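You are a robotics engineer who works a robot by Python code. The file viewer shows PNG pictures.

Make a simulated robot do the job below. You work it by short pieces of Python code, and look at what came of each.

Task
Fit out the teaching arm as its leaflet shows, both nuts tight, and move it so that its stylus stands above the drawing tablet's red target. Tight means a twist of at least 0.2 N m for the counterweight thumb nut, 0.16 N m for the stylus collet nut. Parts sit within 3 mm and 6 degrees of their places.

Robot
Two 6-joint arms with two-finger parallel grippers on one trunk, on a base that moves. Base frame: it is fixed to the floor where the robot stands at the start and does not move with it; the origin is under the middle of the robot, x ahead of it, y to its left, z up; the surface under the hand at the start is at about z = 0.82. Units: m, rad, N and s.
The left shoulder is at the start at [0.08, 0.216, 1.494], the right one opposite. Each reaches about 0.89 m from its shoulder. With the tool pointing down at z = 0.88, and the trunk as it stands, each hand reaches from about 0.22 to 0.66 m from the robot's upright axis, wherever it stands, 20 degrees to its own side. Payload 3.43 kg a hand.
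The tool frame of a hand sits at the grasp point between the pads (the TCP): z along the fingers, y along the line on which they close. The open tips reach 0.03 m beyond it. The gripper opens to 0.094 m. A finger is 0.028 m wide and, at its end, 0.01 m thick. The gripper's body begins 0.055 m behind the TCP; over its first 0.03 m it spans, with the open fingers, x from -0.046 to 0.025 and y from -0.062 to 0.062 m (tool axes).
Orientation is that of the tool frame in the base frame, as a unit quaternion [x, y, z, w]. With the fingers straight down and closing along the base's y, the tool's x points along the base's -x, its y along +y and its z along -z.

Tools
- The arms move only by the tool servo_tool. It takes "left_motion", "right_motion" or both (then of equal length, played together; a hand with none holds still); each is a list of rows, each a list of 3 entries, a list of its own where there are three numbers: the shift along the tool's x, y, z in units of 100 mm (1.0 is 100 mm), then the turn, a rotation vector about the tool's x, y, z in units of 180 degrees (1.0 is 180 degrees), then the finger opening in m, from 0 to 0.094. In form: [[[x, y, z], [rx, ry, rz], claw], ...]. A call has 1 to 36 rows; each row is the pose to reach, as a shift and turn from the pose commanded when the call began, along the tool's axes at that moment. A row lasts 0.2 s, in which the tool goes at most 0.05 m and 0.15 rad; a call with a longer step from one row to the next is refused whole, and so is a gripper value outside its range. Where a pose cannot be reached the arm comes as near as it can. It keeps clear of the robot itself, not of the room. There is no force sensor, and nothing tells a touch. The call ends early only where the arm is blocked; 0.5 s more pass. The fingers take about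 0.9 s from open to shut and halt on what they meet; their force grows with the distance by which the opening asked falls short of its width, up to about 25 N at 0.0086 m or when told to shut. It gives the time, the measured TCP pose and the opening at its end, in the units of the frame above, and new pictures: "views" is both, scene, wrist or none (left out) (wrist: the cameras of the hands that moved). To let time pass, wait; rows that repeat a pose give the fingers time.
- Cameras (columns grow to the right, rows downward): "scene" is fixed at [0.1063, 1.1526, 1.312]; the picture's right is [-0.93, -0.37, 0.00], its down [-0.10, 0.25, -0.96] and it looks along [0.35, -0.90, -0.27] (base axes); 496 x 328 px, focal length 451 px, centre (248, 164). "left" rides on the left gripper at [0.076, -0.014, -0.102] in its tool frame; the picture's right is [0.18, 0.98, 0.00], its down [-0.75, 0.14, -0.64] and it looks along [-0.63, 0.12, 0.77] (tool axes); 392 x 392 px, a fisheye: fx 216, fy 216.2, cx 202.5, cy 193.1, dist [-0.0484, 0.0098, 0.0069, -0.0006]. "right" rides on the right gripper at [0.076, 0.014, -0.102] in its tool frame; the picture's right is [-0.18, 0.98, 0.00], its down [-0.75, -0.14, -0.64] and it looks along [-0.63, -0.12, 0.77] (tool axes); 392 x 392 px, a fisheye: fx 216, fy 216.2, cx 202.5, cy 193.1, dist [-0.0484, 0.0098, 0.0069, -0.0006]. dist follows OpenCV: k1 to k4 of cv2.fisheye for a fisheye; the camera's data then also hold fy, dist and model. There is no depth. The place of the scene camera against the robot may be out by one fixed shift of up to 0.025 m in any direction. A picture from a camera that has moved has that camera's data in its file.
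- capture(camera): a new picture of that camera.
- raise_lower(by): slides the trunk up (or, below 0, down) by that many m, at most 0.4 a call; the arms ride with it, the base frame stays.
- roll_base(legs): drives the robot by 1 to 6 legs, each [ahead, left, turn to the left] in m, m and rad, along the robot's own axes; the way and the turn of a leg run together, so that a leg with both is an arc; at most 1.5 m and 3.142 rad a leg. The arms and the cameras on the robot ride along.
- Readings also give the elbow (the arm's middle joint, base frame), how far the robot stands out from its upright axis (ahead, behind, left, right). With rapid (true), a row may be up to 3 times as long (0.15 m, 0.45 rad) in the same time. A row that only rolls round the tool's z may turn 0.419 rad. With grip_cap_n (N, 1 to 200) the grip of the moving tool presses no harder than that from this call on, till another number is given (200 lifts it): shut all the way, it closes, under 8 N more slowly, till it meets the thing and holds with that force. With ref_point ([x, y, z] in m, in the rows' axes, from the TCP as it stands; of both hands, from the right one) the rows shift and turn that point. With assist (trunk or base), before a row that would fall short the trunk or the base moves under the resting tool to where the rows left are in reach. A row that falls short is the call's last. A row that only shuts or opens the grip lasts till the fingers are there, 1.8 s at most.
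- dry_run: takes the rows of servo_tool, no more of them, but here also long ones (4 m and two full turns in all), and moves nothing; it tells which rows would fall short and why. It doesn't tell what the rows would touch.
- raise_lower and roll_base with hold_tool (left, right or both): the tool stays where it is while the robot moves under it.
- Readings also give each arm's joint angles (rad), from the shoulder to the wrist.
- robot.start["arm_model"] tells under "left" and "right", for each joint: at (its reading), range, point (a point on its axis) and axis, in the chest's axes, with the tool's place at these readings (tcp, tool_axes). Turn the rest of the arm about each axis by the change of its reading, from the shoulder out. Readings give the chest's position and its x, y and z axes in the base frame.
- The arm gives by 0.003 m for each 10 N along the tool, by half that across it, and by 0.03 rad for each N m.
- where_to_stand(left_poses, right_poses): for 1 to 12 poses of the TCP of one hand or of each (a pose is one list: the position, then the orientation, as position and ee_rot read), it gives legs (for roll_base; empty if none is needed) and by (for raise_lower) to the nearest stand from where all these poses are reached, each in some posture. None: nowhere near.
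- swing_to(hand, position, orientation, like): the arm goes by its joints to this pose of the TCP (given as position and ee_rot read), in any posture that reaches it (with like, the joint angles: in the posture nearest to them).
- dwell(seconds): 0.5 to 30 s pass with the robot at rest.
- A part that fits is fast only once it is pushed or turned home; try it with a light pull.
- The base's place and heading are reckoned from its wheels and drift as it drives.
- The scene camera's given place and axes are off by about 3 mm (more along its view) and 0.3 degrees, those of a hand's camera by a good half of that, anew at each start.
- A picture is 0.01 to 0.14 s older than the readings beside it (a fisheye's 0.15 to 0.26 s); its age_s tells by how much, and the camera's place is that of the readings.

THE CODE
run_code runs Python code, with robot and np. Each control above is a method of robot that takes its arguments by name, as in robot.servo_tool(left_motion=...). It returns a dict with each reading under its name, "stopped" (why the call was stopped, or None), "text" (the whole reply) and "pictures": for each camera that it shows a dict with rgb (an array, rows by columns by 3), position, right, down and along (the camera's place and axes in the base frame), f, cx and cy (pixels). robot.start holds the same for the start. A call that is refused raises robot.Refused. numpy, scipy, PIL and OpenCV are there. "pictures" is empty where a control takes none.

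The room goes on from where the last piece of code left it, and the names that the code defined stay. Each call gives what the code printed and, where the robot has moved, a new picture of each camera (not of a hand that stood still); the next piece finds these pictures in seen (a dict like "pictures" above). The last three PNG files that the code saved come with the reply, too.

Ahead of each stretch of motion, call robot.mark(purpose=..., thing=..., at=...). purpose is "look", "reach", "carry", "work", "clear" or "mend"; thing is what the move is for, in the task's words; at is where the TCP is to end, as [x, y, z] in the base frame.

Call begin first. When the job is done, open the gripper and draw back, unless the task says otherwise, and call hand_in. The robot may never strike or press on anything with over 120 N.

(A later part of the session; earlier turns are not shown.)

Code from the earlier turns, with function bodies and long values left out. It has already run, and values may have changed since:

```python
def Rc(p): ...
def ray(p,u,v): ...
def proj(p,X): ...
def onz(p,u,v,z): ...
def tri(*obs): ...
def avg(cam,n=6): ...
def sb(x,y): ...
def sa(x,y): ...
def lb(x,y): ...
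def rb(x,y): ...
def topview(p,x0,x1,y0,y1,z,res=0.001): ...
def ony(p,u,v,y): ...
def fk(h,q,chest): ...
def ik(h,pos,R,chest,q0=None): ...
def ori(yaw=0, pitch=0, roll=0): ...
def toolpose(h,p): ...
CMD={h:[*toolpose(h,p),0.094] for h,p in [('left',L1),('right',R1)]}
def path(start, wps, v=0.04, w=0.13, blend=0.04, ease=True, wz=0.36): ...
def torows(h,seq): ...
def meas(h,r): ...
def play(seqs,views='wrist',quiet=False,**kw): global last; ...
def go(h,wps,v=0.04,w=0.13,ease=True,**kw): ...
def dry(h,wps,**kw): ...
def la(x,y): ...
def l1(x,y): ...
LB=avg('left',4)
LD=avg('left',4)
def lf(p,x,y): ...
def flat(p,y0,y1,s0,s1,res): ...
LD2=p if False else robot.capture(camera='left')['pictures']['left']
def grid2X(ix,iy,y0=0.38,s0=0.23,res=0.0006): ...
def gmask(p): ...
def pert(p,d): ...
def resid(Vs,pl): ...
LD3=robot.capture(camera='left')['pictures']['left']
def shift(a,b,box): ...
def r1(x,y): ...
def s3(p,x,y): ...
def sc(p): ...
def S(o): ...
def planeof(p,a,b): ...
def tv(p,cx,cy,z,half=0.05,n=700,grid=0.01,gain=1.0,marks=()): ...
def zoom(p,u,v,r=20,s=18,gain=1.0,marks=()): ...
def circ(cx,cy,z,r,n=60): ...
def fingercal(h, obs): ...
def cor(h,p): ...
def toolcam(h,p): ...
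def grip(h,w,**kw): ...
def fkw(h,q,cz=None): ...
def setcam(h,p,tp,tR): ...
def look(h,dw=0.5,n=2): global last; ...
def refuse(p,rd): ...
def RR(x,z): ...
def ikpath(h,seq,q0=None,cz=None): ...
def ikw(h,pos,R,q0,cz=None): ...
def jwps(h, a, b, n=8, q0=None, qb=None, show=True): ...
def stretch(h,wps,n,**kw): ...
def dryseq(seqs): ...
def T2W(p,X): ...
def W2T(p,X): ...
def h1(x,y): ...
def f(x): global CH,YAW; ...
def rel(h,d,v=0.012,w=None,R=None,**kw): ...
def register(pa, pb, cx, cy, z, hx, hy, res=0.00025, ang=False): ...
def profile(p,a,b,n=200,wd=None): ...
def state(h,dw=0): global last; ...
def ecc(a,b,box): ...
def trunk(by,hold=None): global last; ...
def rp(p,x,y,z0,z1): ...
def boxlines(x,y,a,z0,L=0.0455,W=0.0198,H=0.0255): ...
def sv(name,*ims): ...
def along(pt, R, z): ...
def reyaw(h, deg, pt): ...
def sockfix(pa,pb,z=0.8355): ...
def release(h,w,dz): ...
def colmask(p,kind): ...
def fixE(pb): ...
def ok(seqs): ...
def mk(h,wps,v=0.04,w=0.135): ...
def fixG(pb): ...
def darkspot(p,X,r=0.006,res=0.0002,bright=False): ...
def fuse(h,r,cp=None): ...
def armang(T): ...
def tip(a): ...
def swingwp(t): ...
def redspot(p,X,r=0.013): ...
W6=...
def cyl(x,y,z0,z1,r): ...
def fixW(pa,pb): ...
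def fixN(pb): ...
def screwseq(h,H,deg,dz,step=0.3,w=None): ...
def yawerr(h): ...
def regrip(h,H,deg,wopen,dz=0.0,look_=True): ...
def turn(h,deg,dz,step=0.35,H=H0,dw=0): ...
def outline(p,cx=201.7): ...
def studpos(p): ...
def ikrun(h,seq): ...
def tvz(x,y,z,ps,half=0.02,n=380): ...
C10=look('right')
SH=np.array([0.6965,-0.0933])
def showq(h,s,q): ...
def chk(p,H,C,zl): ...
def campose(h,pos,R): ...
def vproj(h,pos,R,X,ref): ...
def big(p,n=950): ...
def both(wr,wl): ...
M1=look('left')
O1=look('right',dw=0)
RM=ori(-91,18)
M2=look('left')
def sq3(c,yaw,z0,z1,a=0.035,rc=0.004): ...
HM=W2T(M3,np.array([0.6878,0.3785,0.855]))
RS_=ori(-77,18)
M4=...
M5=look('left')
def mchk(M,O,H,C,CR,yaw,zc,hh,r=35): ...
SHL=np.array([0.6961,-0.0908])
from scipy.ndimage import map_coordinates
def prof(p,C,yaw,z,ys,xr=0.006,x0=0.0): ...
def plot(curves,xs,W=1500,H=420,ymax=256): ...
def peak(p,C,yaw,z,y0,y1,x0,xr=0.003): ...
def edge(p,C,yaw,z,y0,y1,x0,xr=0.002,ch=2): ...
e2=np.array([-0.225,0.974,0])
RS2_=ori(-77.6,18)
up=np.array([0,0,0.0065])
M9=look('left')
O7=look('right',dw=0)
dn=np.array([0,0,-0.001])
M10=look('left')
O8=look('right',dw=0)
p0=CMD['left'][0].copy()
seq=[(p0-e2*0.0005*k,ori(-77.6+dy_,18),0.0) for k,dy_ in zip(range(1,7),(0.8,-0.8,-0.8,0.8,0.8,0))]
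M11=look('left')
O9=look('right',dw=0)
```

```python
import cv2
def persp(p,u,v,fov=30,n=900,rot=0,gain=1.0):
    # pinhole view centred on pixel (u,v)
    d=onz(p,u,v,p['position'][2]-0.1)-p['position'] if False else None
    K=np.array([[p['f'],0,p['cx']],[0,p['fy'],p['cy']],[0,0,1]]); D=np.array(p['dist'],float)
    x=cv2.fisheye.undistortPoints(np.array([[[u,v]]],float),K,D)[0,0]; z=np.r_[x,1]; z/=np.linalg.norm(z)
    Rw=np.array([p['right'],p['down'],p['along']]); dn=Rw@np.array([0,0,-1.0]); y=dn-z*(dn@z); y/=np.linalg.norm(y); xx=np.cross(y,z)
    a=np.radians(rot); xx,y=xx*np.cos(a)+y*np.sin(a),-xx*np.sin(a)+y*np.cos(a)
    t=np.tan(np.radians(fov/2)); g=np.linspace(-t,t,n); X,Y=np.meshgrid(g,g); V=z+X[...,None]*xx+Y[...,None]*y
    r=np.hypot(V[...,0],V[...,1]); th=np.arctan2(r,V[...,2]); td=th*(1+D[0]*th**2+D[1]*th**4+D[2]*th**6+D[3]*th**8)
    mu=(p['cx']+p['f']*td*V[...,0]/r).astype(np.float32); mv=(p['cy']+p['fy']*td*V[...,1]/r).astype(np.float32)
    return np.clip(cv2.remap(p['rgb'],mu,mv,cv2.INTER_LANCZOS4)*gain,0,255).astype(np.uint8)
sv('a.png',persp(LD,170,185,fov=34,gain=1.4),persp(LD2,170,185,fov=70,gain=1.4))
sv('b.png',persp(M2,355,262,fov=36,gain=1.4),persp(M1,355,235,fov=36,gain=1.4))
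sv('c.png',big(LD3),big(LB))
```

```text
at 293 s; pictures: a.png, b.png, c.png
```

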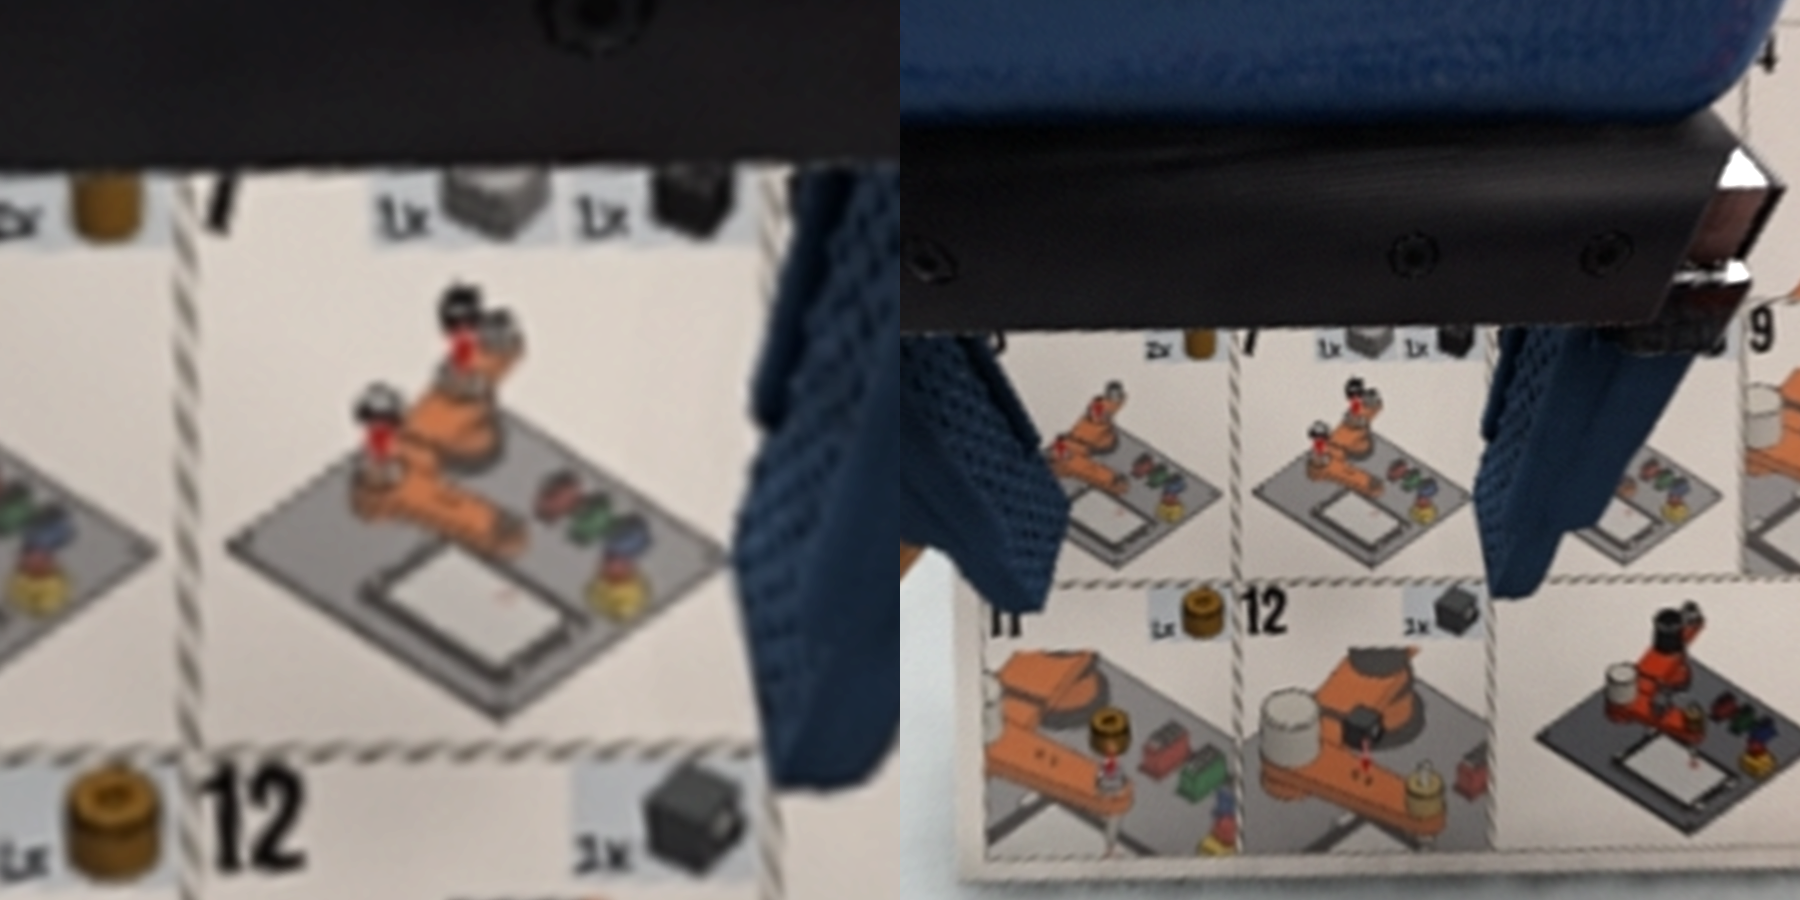

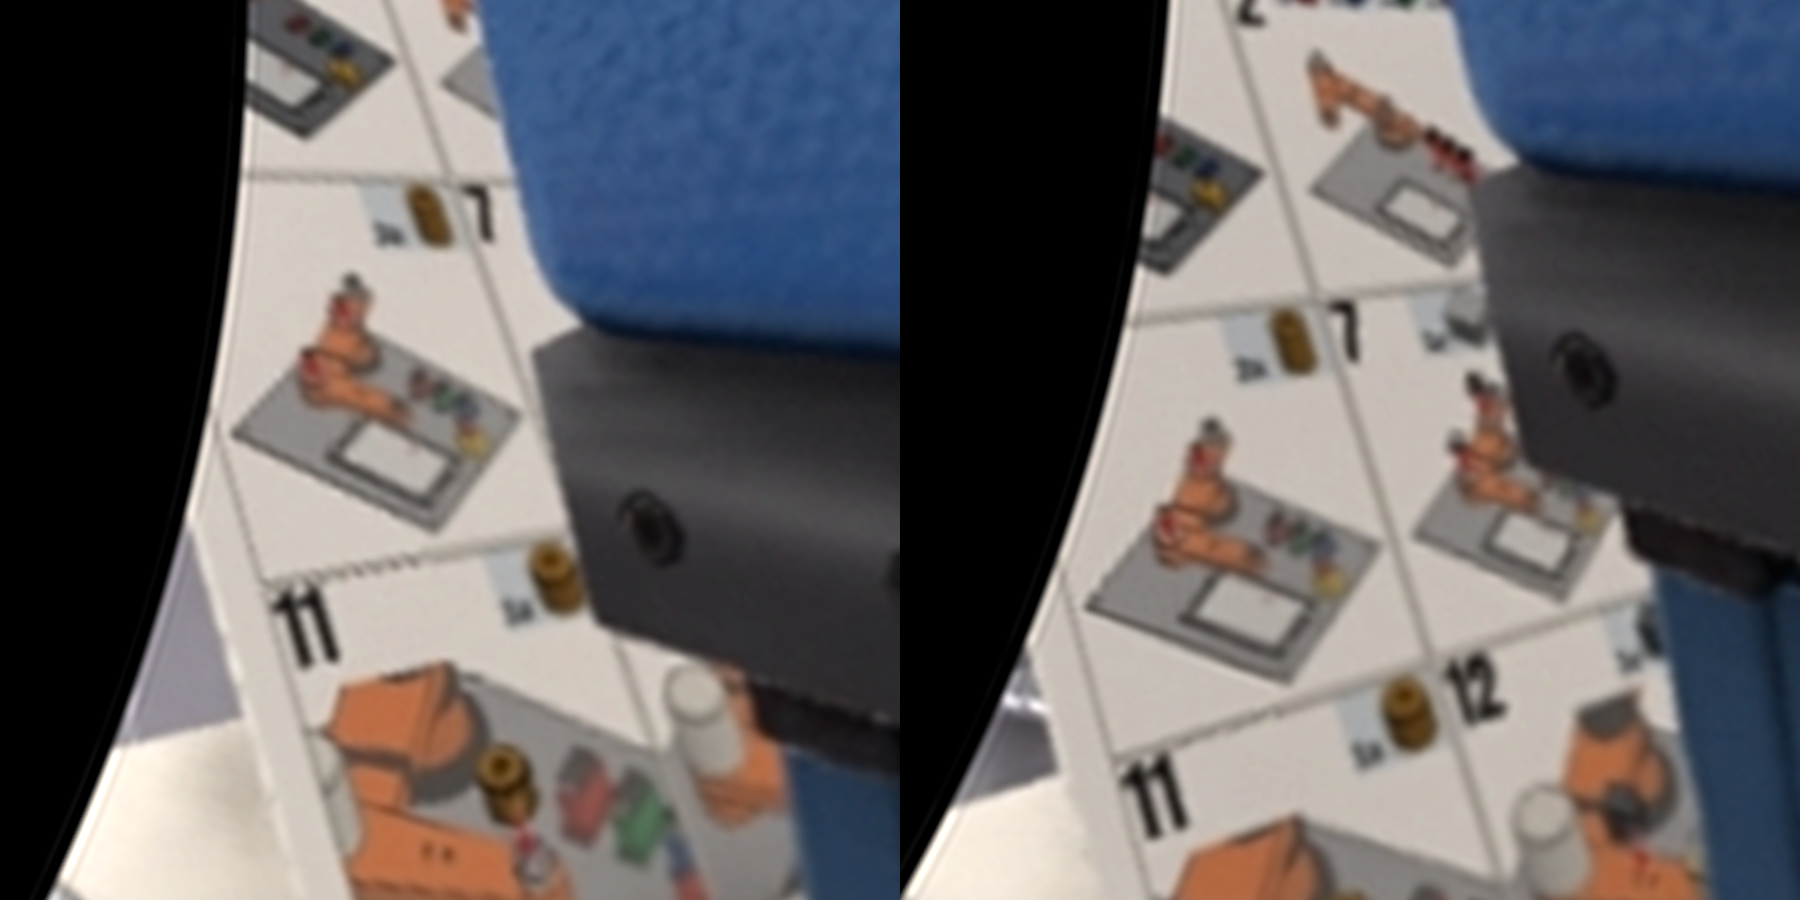

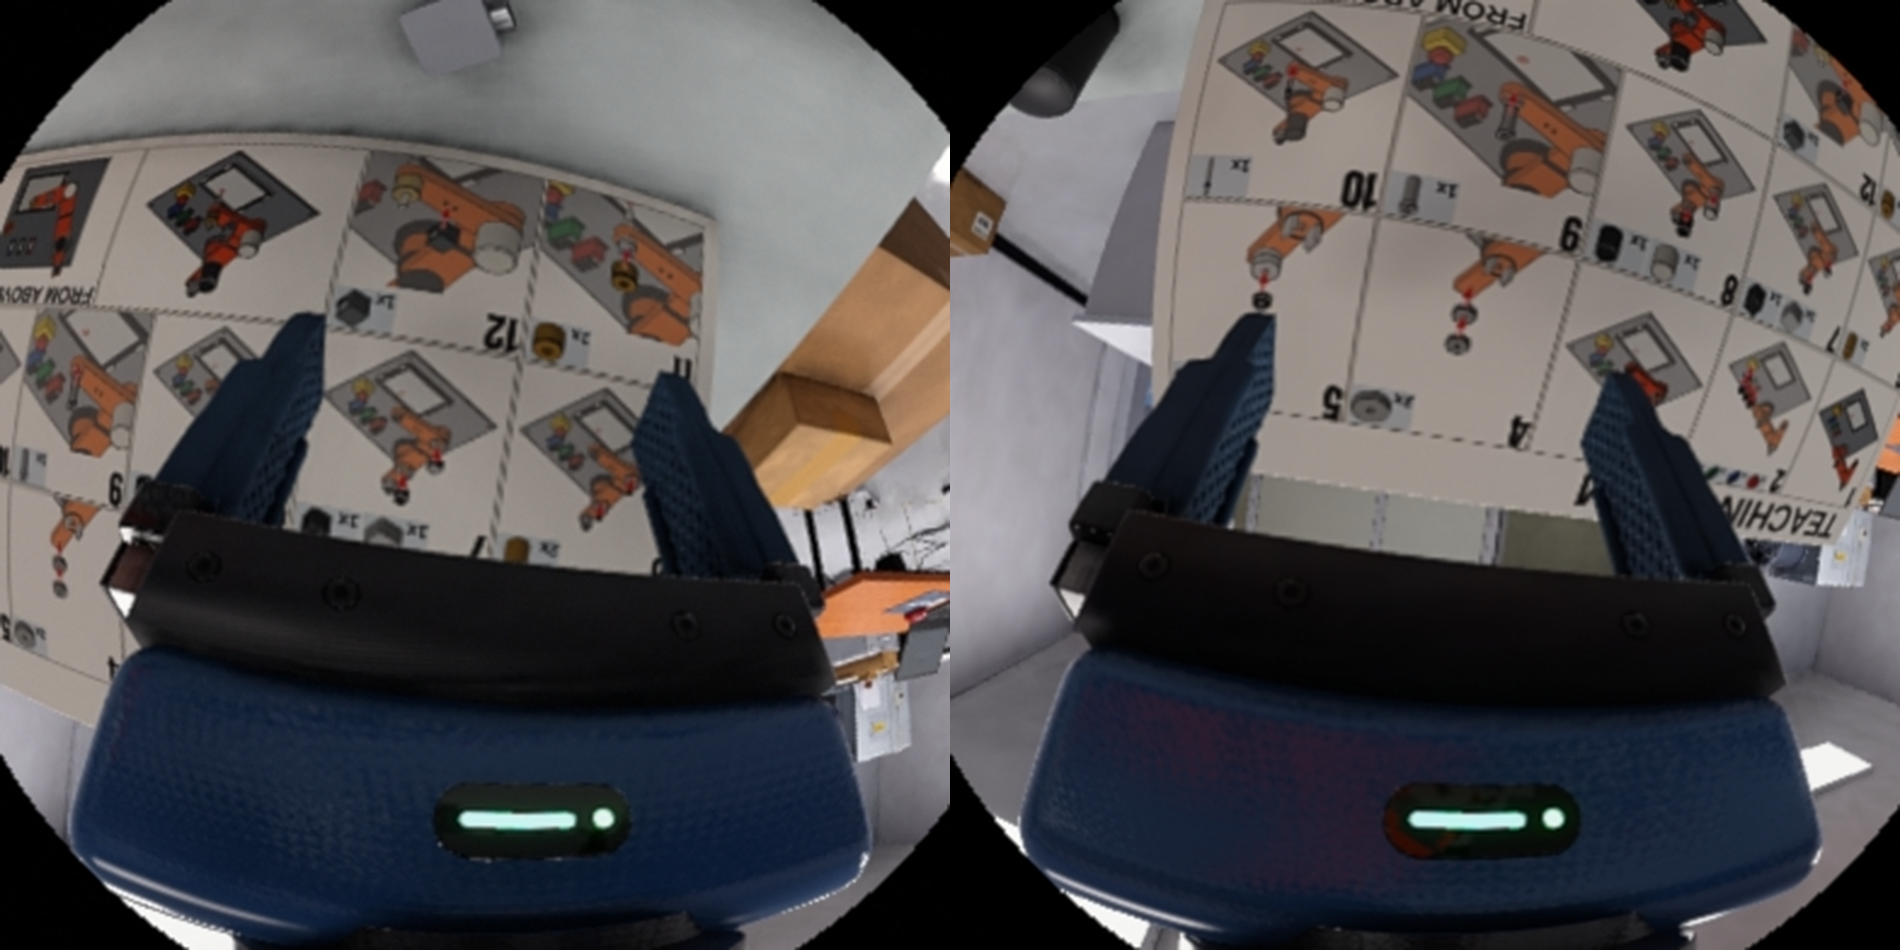

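```python
p0=CMD['left'][0].copy()
seq=[(p0+[0,0,-0.0015*k]+e2*0.0002*k,RS2_,0.0) for k in range(1,4)]
play({'left':seq},views=None)
M12=look('left'); O10=look('right',dw=0)
sv('a.png',*mchk(M12,O10,HM,SHL,SH,13,0.9355,0.039))
```

```text
left t 294.0 cmd [ 0.6944 -0.0895  0.9811] err cam mm [-0.2  1.1  6.8] err read [-0.2  1.1  6.8] rot deg [ 0.   -0.03 -0.15] w 0.0349 q [-0.307, 0.23, 0.0, 1.593, 0.272, -1.658, -0.998] chest z 1.4834
left look tcp [ 0.6956 -0.0879  0.988 ] err [1.1 1.7 6.9] spread [[-1.4, -0.5, -0.1], [1.2, 0.0, -1.0], [0.2, 0.5, 1.0]] rot [-0.04 -0.13 -0.07] w 0.0349 t 294.5
right look tcp [ 0.6607 -0.276   0.9942] err [ 0.7 -1.  -0.8] spread [[0.0, 0.5, -0.8], [0.3, -0.1, -0.4], [-0.3, -0.4, 1.3]] rot [ 0.17 -0.3   0.28] w 0.06 t 294.5
held [ 0.6959 -0.0923  0.9419] d [0.2 1.5]
at 295 s; pictures: scene, a.png
```

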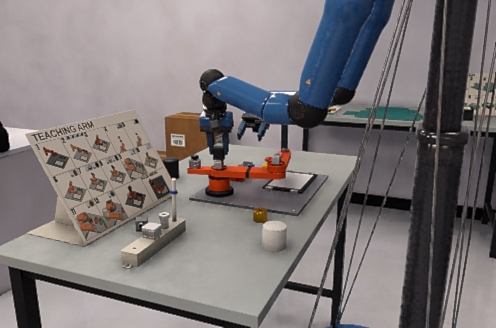

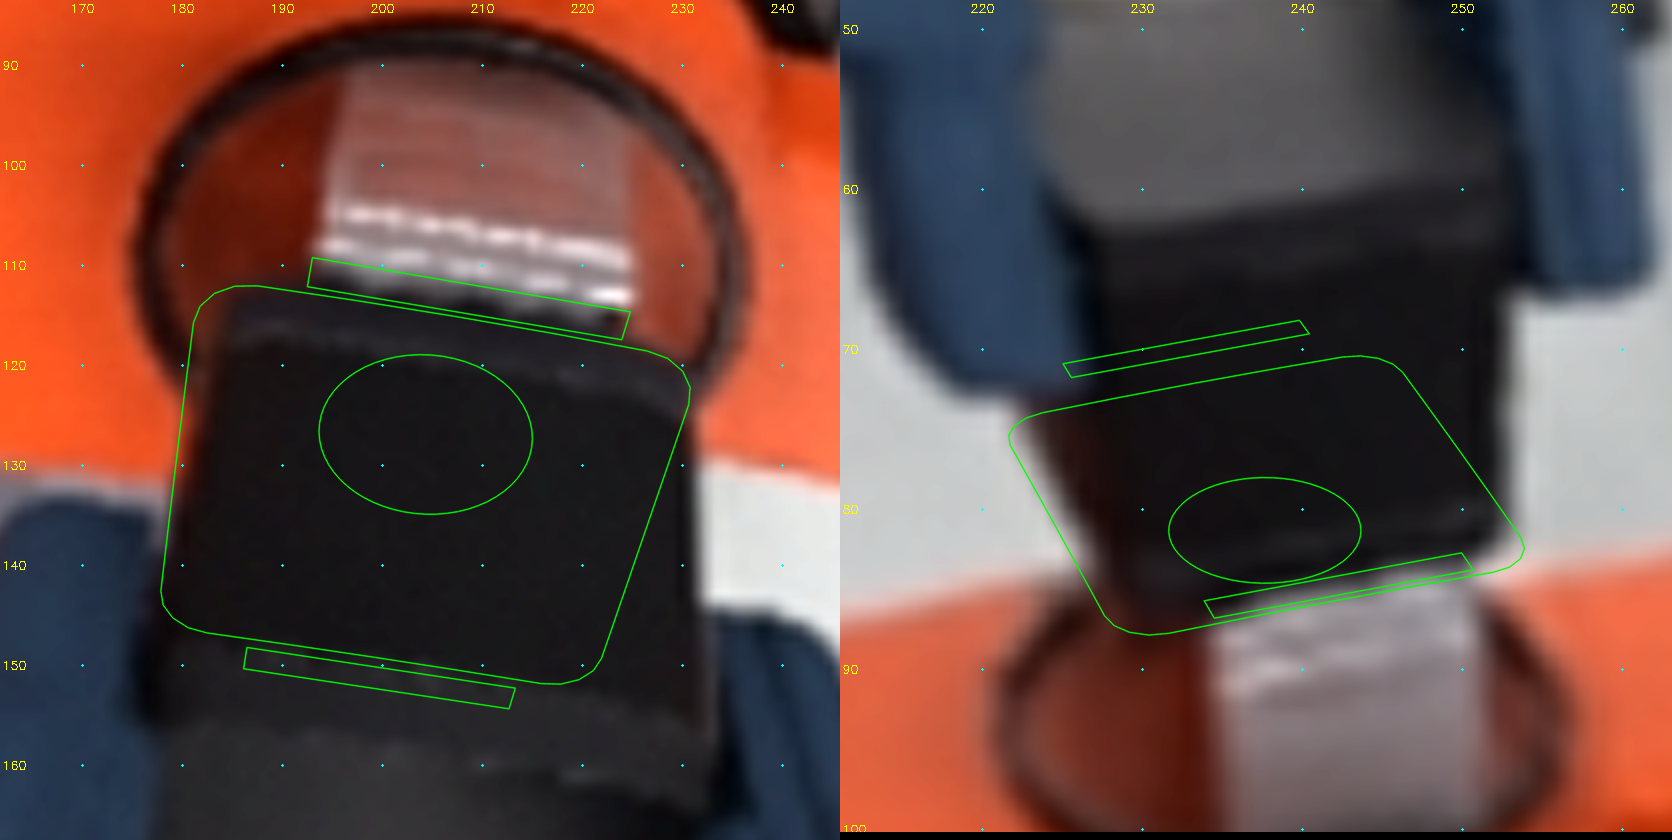

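```python
pc=np.array([0.6942,-0.0880,0.9848]); ax=pc+RS2_@HM
def twist(d,dz=0,dy=0): 
    R=ori(-77.6+d,18); return (ax+[0,0,dz]+e2*dy-R@HM,R,0.0)
play({'left':[twist(0),twist(1),twist(2),twist(3)]},views=None)
M13=look('left'); O11=look('right',dw=0)
sv('a.png',*mchk(M13,O11,HM,SHL,SH,13,0.9355,0.039))
print([round(edge(M13,SHL,13,0.9142,-0.036,-0.018,x,xr=0.005,ch=0),2) for x in (-0.04,-0.07,-0.11)])
```

```text
left t 295.6 cmd [ 0.694  -0.088   0.9848] err cam mm [2.  1.  4.7] err read [2.  1.  4.7] rot deg [-0.18 -0.27 -0.31] w 0.0349 q [-0.309, 0.22, 0.0, 1.611, 0.264, -1.648, -0.949] chest z 1.483
left look tcp [ 0.6963 -0.0875  0.9893] err [2.3 0.5 4.5] spread [[-0.3, 0.5, 0.2], [0.1, -0.5, -0.9], [0.2, -0.0, 0.8]] rot [-0.13 -0.34 -0.18] w 0.0349 t 296.1
right look tcp [ 0.6613 -0.2755  0.994 ] err [ 1.3 -0.5 -1. ] spread [[0.2, 0.7, 0.0], [-0.3, -0.7, -0.3], [0.1, -0.0, 0.3]] rot [ 0.14 -0.21  0.27] w 0.06 t 296.1
held [ 0.697  -0.092   0.9433] d [-0.9  1.2]
[np.float64(-30.9), np.float64(-31.0), np.float64(-31.4)]
at 296 s; pictures: scene, a.png
```

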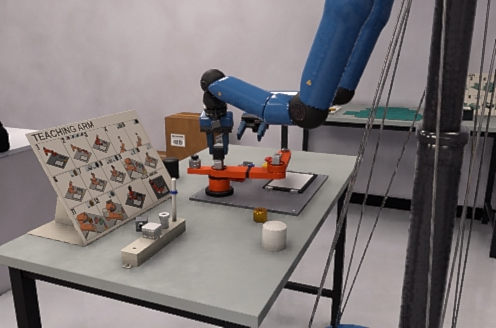

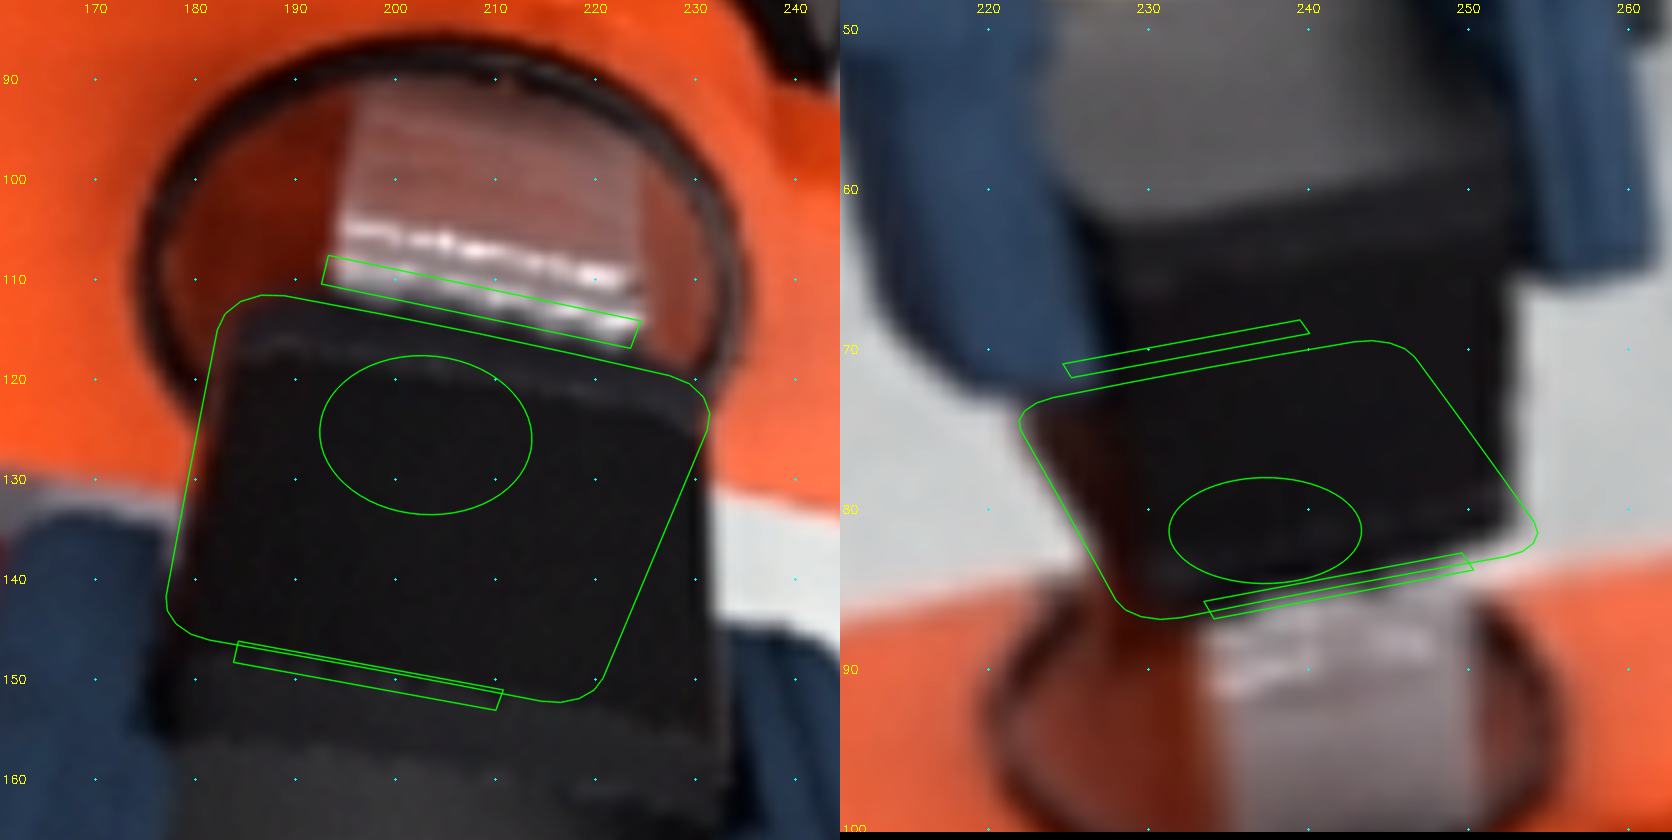

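```python
play({'left':[twist(d,dy=0.0005) for d in (2,1,0.3,-0.4,-1.1,-1.8,-2.5)]},views=None)
M14=look('left'); O12=look('right',dw=0)
sv('a.png',*mchk(M14,O12,HM,SHL,SH,13,0.9355,0.039))
print([round(edge(M14,SHL,13,0.9142,-0.036,-0.018,x,xr=0.005,ch=0),2) for x in (-0.04,-0.07,-0.11)])
```

```text
left t 297.8 cmd [ 0.6943 -0.0875  0.9848] err cam mm [ 0.3 -0.5  3.9] err read [ 0.3 -0.5  3.9] rot deg [-0.45 -0.13 -0.11] w 0.0349 q [-0.3, 0.234, 0.0, 1.592, 0.284, -1.669, -1.044] chest z 1.483
left look tcp [ 0.6952 -0.0874  0.9889] err [0.9 0.1 4.1] spread [[-0.6, -0.6, -0.2], [0.9, -0.2, 0.1], [-0.3, 0.9, 0.1]] rot [-0.34 -0.14 -0.11] w 0.0349 t 298.3
right look tcp [ 0.661  -0.2756  0.9942] err [ 1.  -0.6 -0.8] spread [[0.2, 0.6, -0.1], [-0.1, -0.6, -0.1], [-0.0, -0.1, 0.2]] rot [ 0.14 -0.23  0.29] w 0.06 t 298.3
held [ 0.6954 -0.0921  0.9428] d [0.7 1.3]
[np.float64(-29.9), np.float64(-29.8), np.float64(-31.2)]
at 298 s; pictures: scene, left, a.png
```

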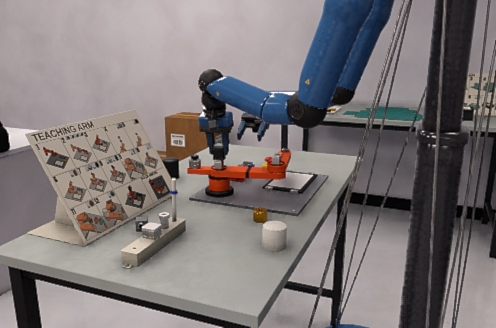

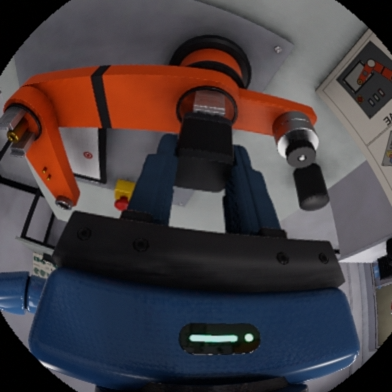

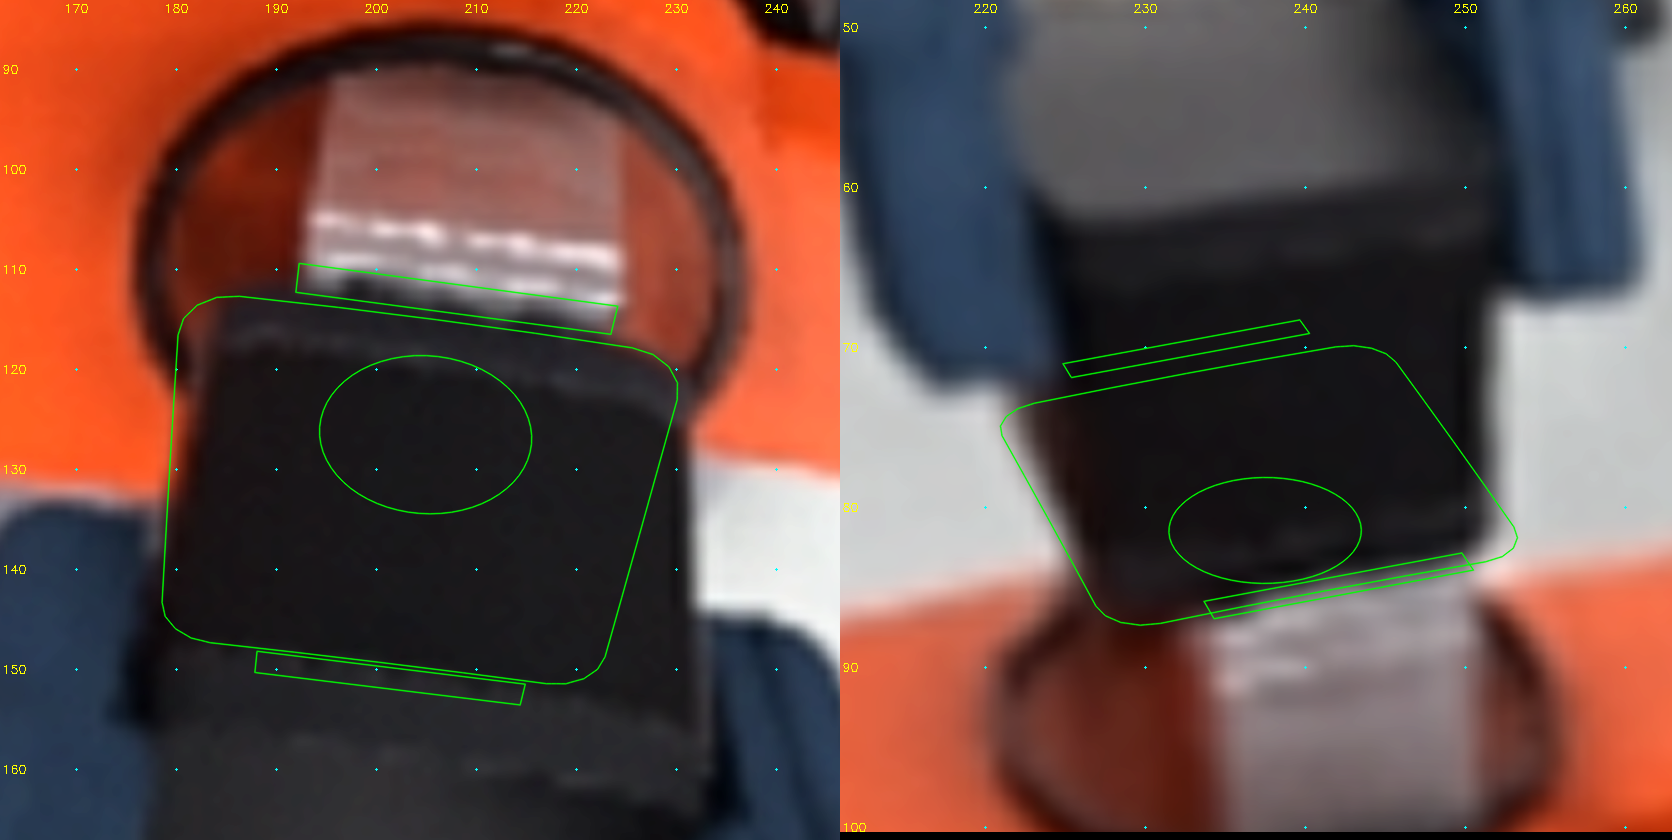

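```python
play({'left':[twist(-1,dz=0.002,dy=-0.0005),twist(0.2,dz=0.0025,dy=-0.0015),twist(0.2,dz=0.0025,dy=-0.0023),twist(0.2,dz=0.002,dy=-0.003),twist(0.2,dz=0.001,dy=-0.0035),twist(0.2,dz=0.0,dy=-0.004)]},views=None)
M15=look('left'); O13=look('right',dw=0)
sv('a.png',*mchk(M15,O13,HM,SHL,SH,13,0.9355,0.039))
```

```text
left t 299.7 cmd [ 0.6951 -0.0919  0.9848] err cam mm [0.7 3.1 0.8] err read [0.7 3.1 0.8] rot deg [ 0.19 -0.28  0.02] w 0.0349 q [-0.316, 0.227, 0.0, 1.592, 0.262, -1.648, -0.988] chest z 1.4831
left look tcp [ 0.6952 -0.0893  0.9851] err [0.1 2.6 0.3] spread [[0.6, 0.5, 0.5], [-0.1, -1.4, -0.2], [-0.5, 1.0, -0.3]] rot [ 0.38 -0.21  0.02] w 0.0349 t 300.2
right look tcp [ 0.6615 -0.2754  0.9941] err [ 1.5 -0.4 -0.9] spread [[0.9, 0.0, -1.4], [-0.6, -0.7, -0.4], [-0.3, 0.7, 1.9]] rot [ 0.11 -0.23  0.22] w 0.06 t 300.2
held [ 0.6956 -0.0934  0.939 ] d [0.5 2.6]
at 300 s; pictures: scene, left, a.png
```

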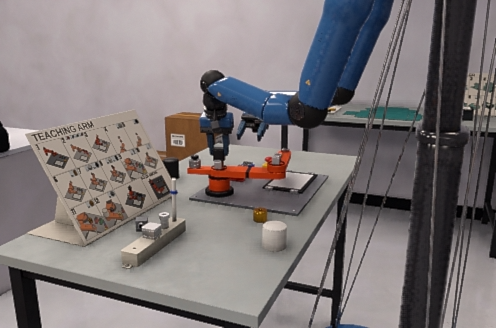

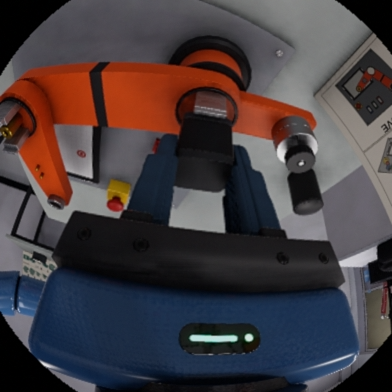

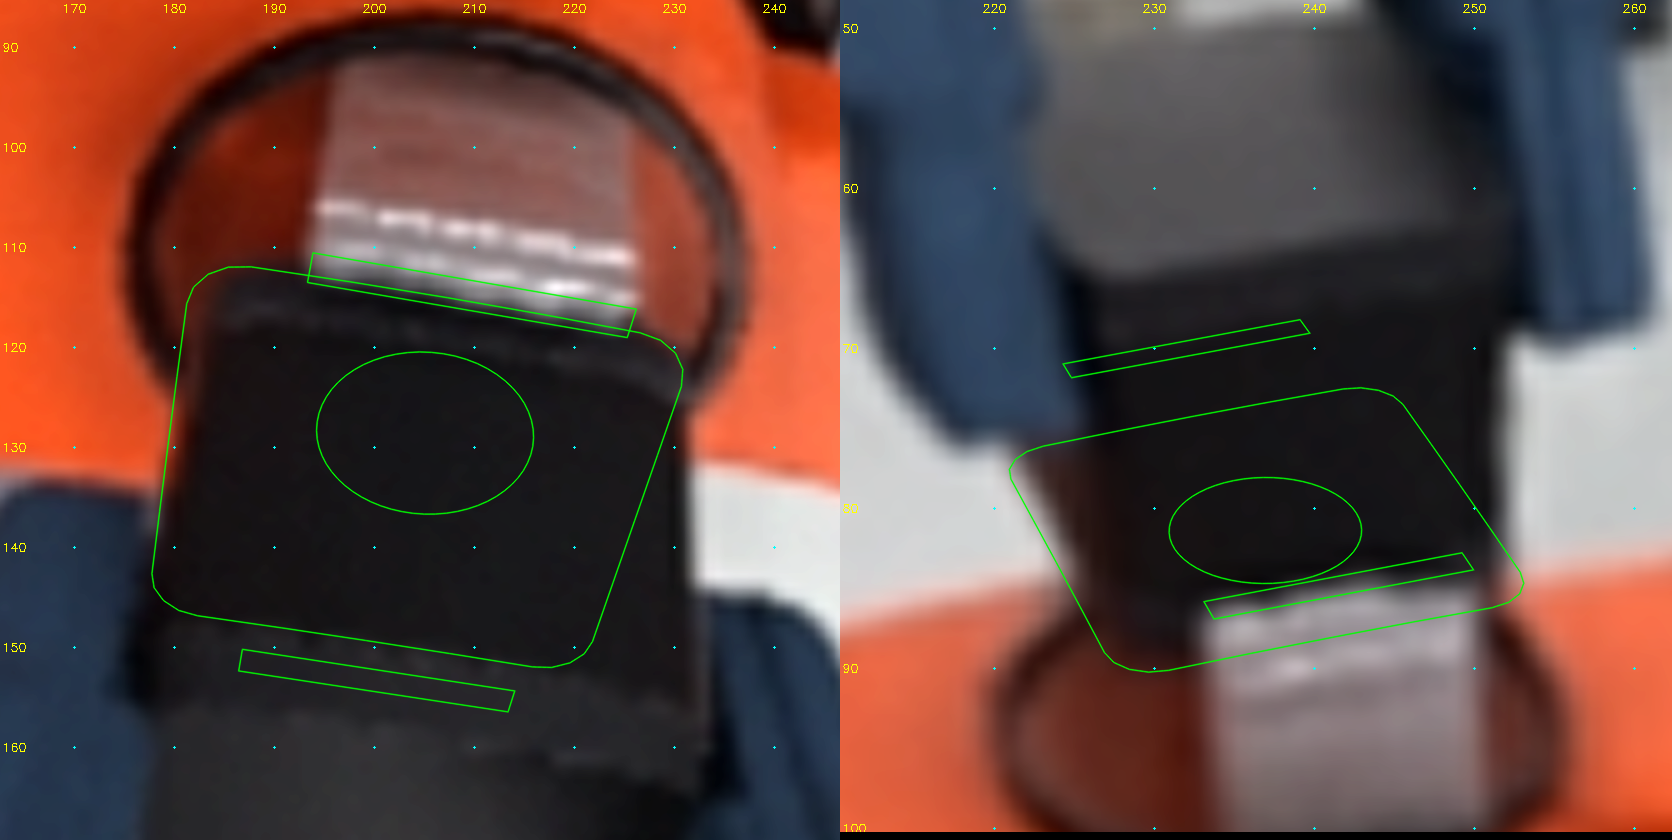

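```python
play({'left':[twist(0.3,dz=-0.002,dy=-0.003),twist(0.3,dz=-0.005,dy=-0.0025),twist(0.3,dz=-0.0075,dy=-0.0022)]},views=None)
M16=look('left'); O14=look('right',dw=0)
sv('a.png',*mchk(M16,O14,HM,SHL,SH,13,0.9355,0.039))
```

```text
left t 301.0 cmd [ 0.6947 -0.0901  0.9773] err cam mm [0.5 1.  8.2] err read [0.5 1.  8.2] rot deg [-0.7  -0.46 -0.06] w 0.0349 q [-0.305, 0.225, 0.0, 1.587, 0.279, -1.637, -0.998] chest z 1.4841
left look tcp [ 0.6955 -0.089   0.9848] err [0.8 1.2 7.5] spread [[-0.3, -0.1, 0.7], [0.4, -0.1, -1.5], [-0.1, 0.2, 0.8]] rot [-0.66 -0.36 -0.08] w 0.0349 t 301.5
right look tcp [ 0.6605 -0.2753  0.9942] err [ 0.5 -0.3 -0.8] spread [[0.1, 0.0, -1.1], [0.8, -0.8, -0.2], [-0.9, 0.8, 1.3]] rot [ 0.07 -0.28  0.16] w 0.06 t 301.5
held [ 0.696  -0.0939  0.9388] d [0.1 3.1]
at 302 s; pictures: scene, a.png
```

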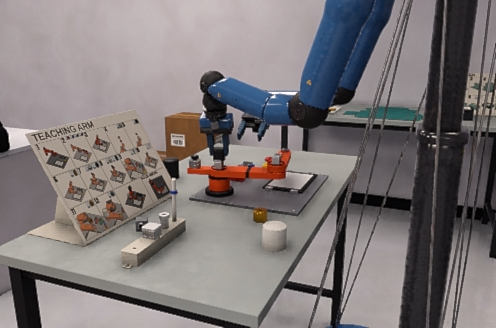

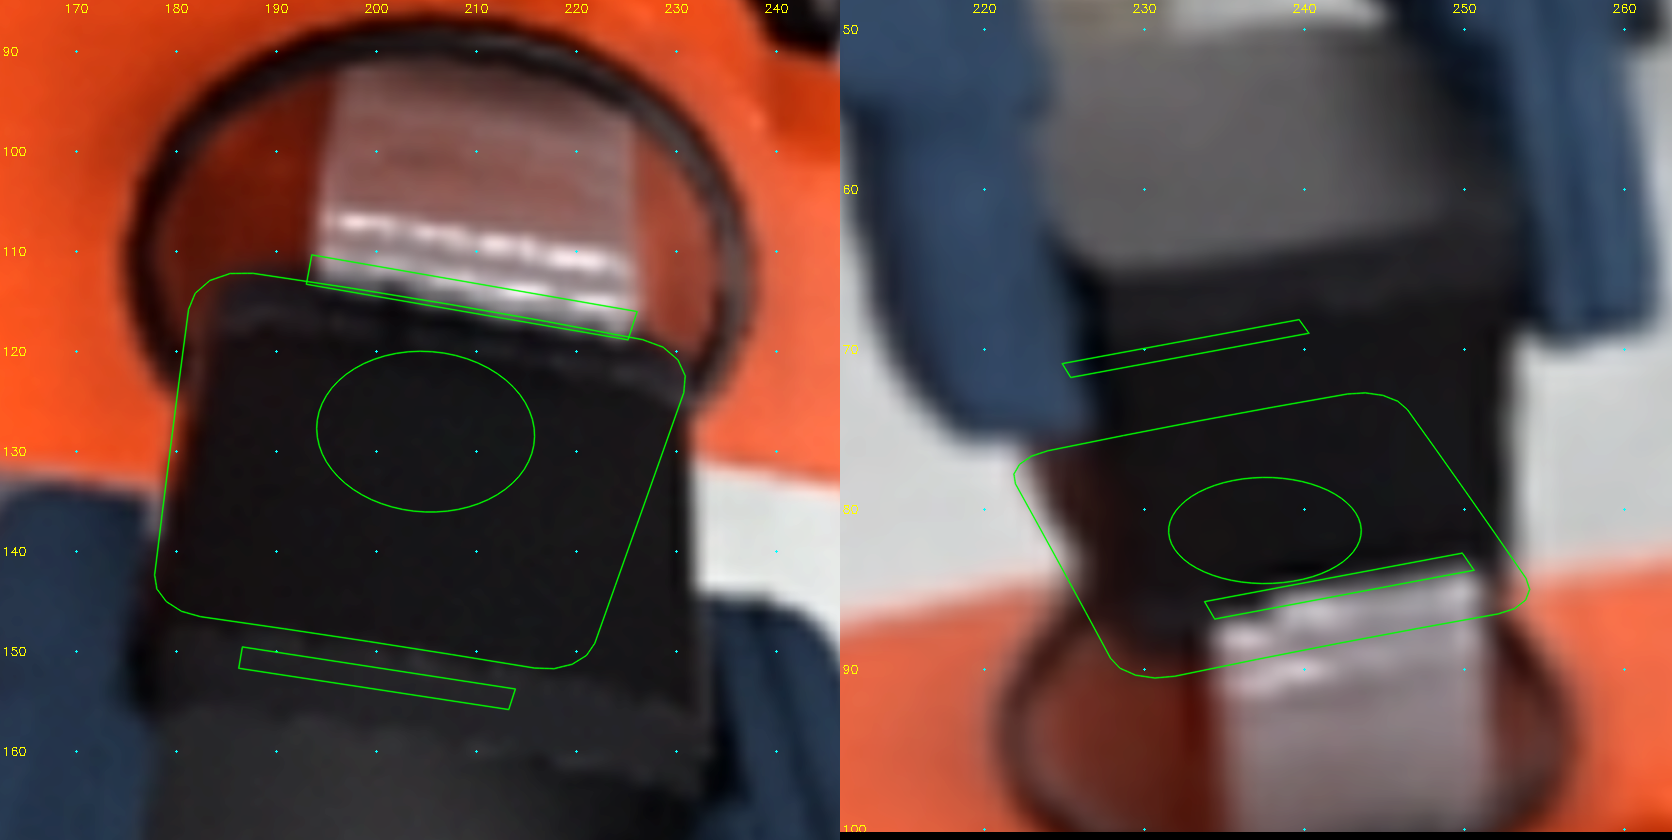

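```python
def ringfit(p,C,z,r0=0.0235,angs=range(0,360,6),dr=0.005):
    g=p['rgb'].astype(float)[...,0]; pts=[]
    for a in angs:
        e=np.array([np.cos(np.radians(a)),np.sin(np.radians(a))]); rs=np.arange(r0-dr,r0+dr,0.0001)
        uv=np.array([proj(p,np.r_[C+e*r,z]) for r in rs]); c=map_coordinates(g,[uv[:,1],uv[:,0]],order=3)
        i=np.argmin(c)
        if 8<i<len(c)-8 and min(c[:i].max(),c[i:].max())-c[i]>40: pts.append(C+e*rs[i])
    pts=np.array(pts); 
    for it in range(4):
        A=np.c_[2*pts,np.ones(len(pts))]; s=np.linalg.lstsq(A,(pts**2).sum(1),rcond=None)[0]; R=np.sqrt(s[2]+s[0]**2+s[1]**2)
        res=np.linalg.norm(pts-s[:2],axis=1)-R; pts=pts[np.abs(res)<max(0.0003,2*res.std())]
    return np.round(s[:2],4),round(R,4),len(pts)
for nm,p in (('M4',M4),('M5',M5),('M15',M15),('M16',M16),('C10',C10),('W6',W6),('O1',O1)):
    try: print(nm,ringfit(p,SH,0.9145))
    except Exception as e: print(nm,e)
robot.mark(purpose='clear',thing='black motor',at=[0.69,-0.08,1.03])
play({'left':[twist(0.3,dz=0.0,dy=-0.0018)]},views=None,quiet=True)
grip('left',0.052)
SM=np.array([0.687,0.3065,0.879])
p0=CMD['left'][0].copy()
robot.mark(purpose='reach',thing='silver motor',at=[0.687,0.312,0.893])
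wl=[(p0+[0,0.002,0.038],CMD['left'][1],0.054,0.02),(np.array([0.66,0.03,1.02]),ori(-80,18),0.056),(np.array([0.615,0.18,0.995]),ori(-85,18),0.056),(np.array([0.65,0.295,0.965]),ori(-90,18),0.056),(np.array([0.687,0.312,0.935]),RM,0.056,0.025)]
if ok({'left':mk('left',wl)}):
    go('left',wl,views=None)
    P1=look('left'); O15=look('right',dw=0)
    mm=sq3(SM,-1,0.855,0.879)
    u,v=proj(P1,SM-[0,0,0.01])
    sv('a.png',zoom(P1,u,v,r=45,s=9,gain=1.2,marks=mm),zoom(O15,238,76,r=26,s=16,gain=1.3,marks=sq3(SH,13,0.938,0.977)))
```

```text
M4 (array([ 0.6961, -0.0916]), np.float64(0.0238), 36)
M5 (array([ 0.6965, -0.0928]), np.float64(0.024), 33)
M15 (array([ 0.6966, -0.0924]), np.float64(0.0241), 27)
M16 (array([ 0.6968, -0.0936]), np.float64(0.0242), 26)
C10 (array([ 0.6968, -0.0928]), np.float64(0.024), 26)
W6 (array([ 0.6959, -0.0928]), np.float64(0.0238), 41)
O1 (array([ 0.6956, -0.0933]), np.float64(0.0236), 16)
left width 0.0517 t 302.6
left t 306.3 cmd [0.687 0.312 0.935] err cam mm [-0.9  0.9 -2.4] err read [-0.9  0.9 -2.4] rot deg [ 0.02 -0.06  0.11] w 0.056 q [0.574, 0.417, 0.0, 1.145, 0.264, -1.733, -2.136] chest z 1.4836
left look tcp [0.6864 0.3128 0.9321] err [-0.6  0.8 -2.9] spread [[0.0, 0.0, 0.3], [-0.3, -0.9, -0.3], [0.3, 0.9, -0.1]] rot [ 0.08 -0.06  0.1 ] w 0.056 t 306.8
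right look tcp [ 0.6612 -0.2755  0.9939] err [ 1.2 -0.5 -1.1] spread [[0.7, 0.5, -0.1], [-0.2, -0.7, 0.0], [-0.5, 0.1, 0.1]] rot [ 0.09 -0.2   0.24] w 0.06 t 306.8
at 307 s; pictures: scene, left, a.png
```

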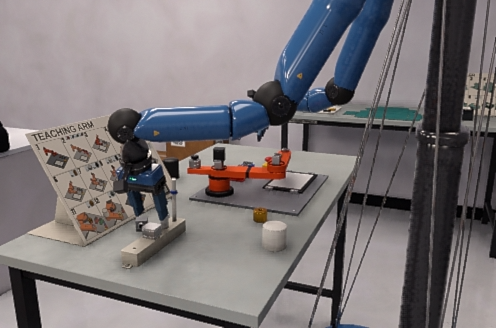

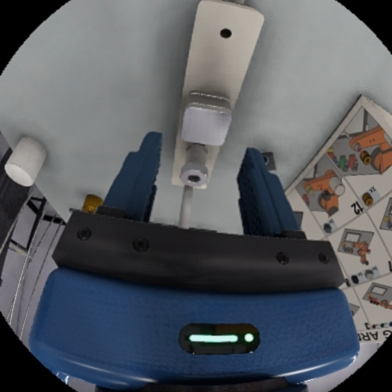

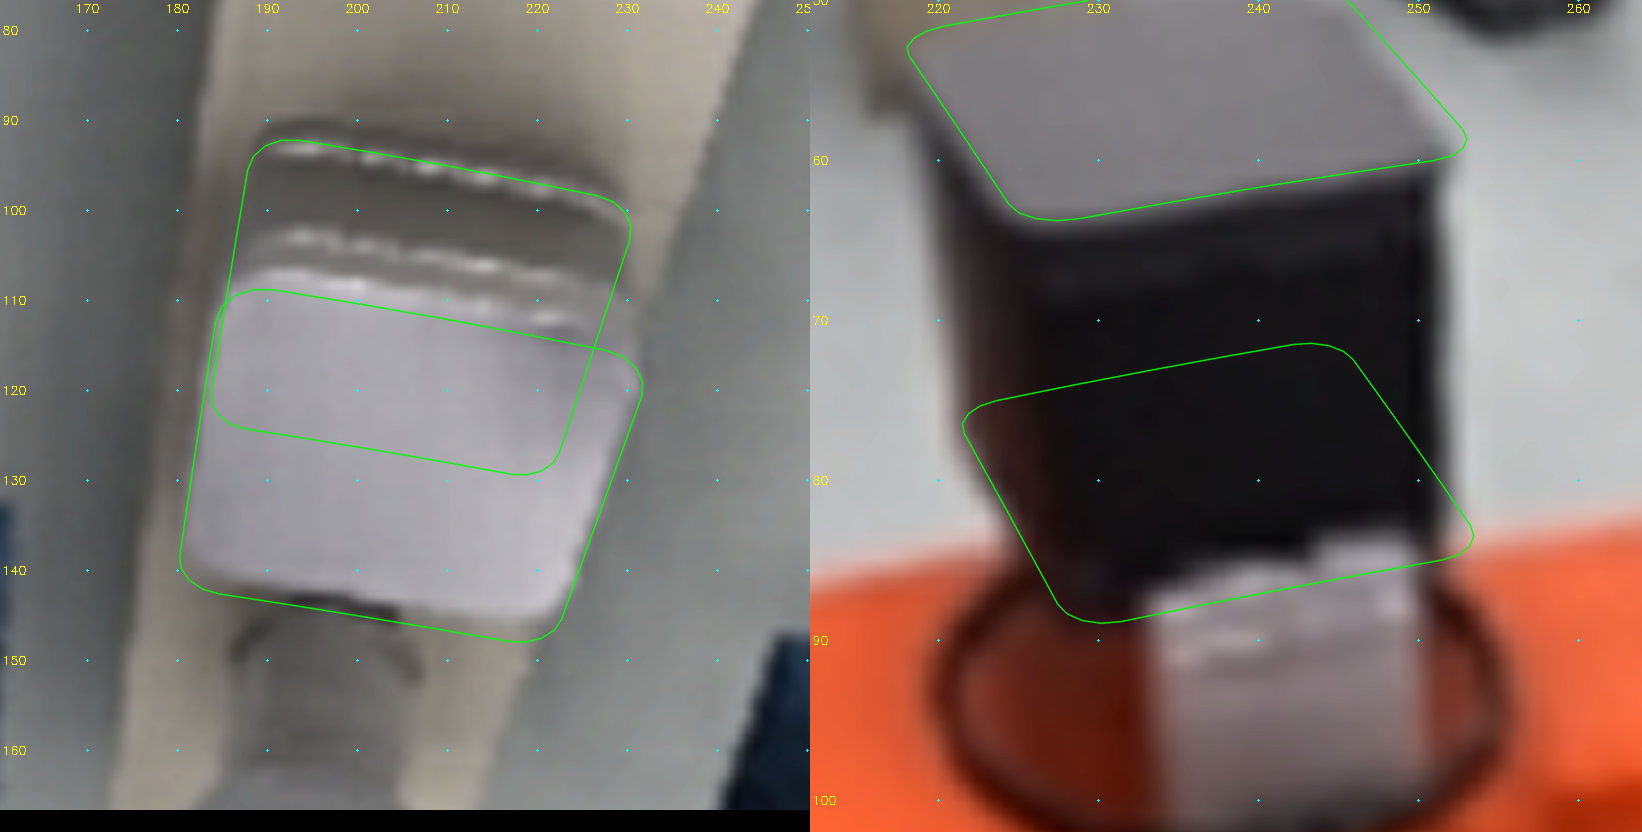

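```python
print(onz(P1,225.7,33,0.852))
pg=np.array([0.6872,0.3128,0.8945])
go('left',[(pg+[0,0,0.0015],RM,0.054,0.014)],views=None)
P2=look('left')
ys=np.arange(0.032,-0.028,-0.0002)
for z in (0.876,0.878,0.880):
    print(z,[(round(edge(p,SM[:2],-1,z,-0.024,-0.012,0.009,xr=0.003,ch=2),2)) for p in (M1,P1,P2,M2)])
sv('a.png',tv(P1,SM[0],SM[1],0.878,half=0.035,n=640,grid=0.005,marks=[(SM[0],SM[1],0.035,0.035,-1)]),tv(P2,SM[0],SM[1],0.878,half=0.035,n=640,grid=0.005,marks=[(SM[0],SM[1],0.035,0.035,-1)]),tv(M1,SM[0],SM[1],0.878,half=0.035,n=640,grid=0.005,marks=[(SM[0],SM[1],0.035,0.035,-1)]))
```

```text
[0.68806448 0.37828817 0.852     ]
left t 308.5 cmd [0.6872 0.3128 0.896 ] err cam mm [ 0.3  1.9 -2.1] err read [ 0.3  1.9 -2.1] rot deg [ 0.18 -0.41 -0.  ] w 0.0538 q [0.578, 0.449, 0.0, 0.974, 0.262, -1.592, -2.178] chest z 1.4836
left look tcp [0.6878 0.3149 0.8937] err [ 0.6  2.1 -2.3] spread [[-0.4, -0.3, 0.2], [0.2, -0.0, 0.4], [0.2, 0.3, -0.7]] rot [ 0.13 -0.41  0.1 ] w 0.0538 t 309.0
0.876 [np.float64(-18.9), np.float64(-17.9), np.float64(-20.0), np.float64(-22.4)]
0.878 [np.float64(-16.8), np.float64(-15.9), np.float64(-17.0), np.float64(-18.2)]
0.88 [np.float64(-14.6), np.float64(-14.0), np.float64(-14.0), np.float64(-14.1)]
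at 309 s; pictures: scene, left, a.png
```

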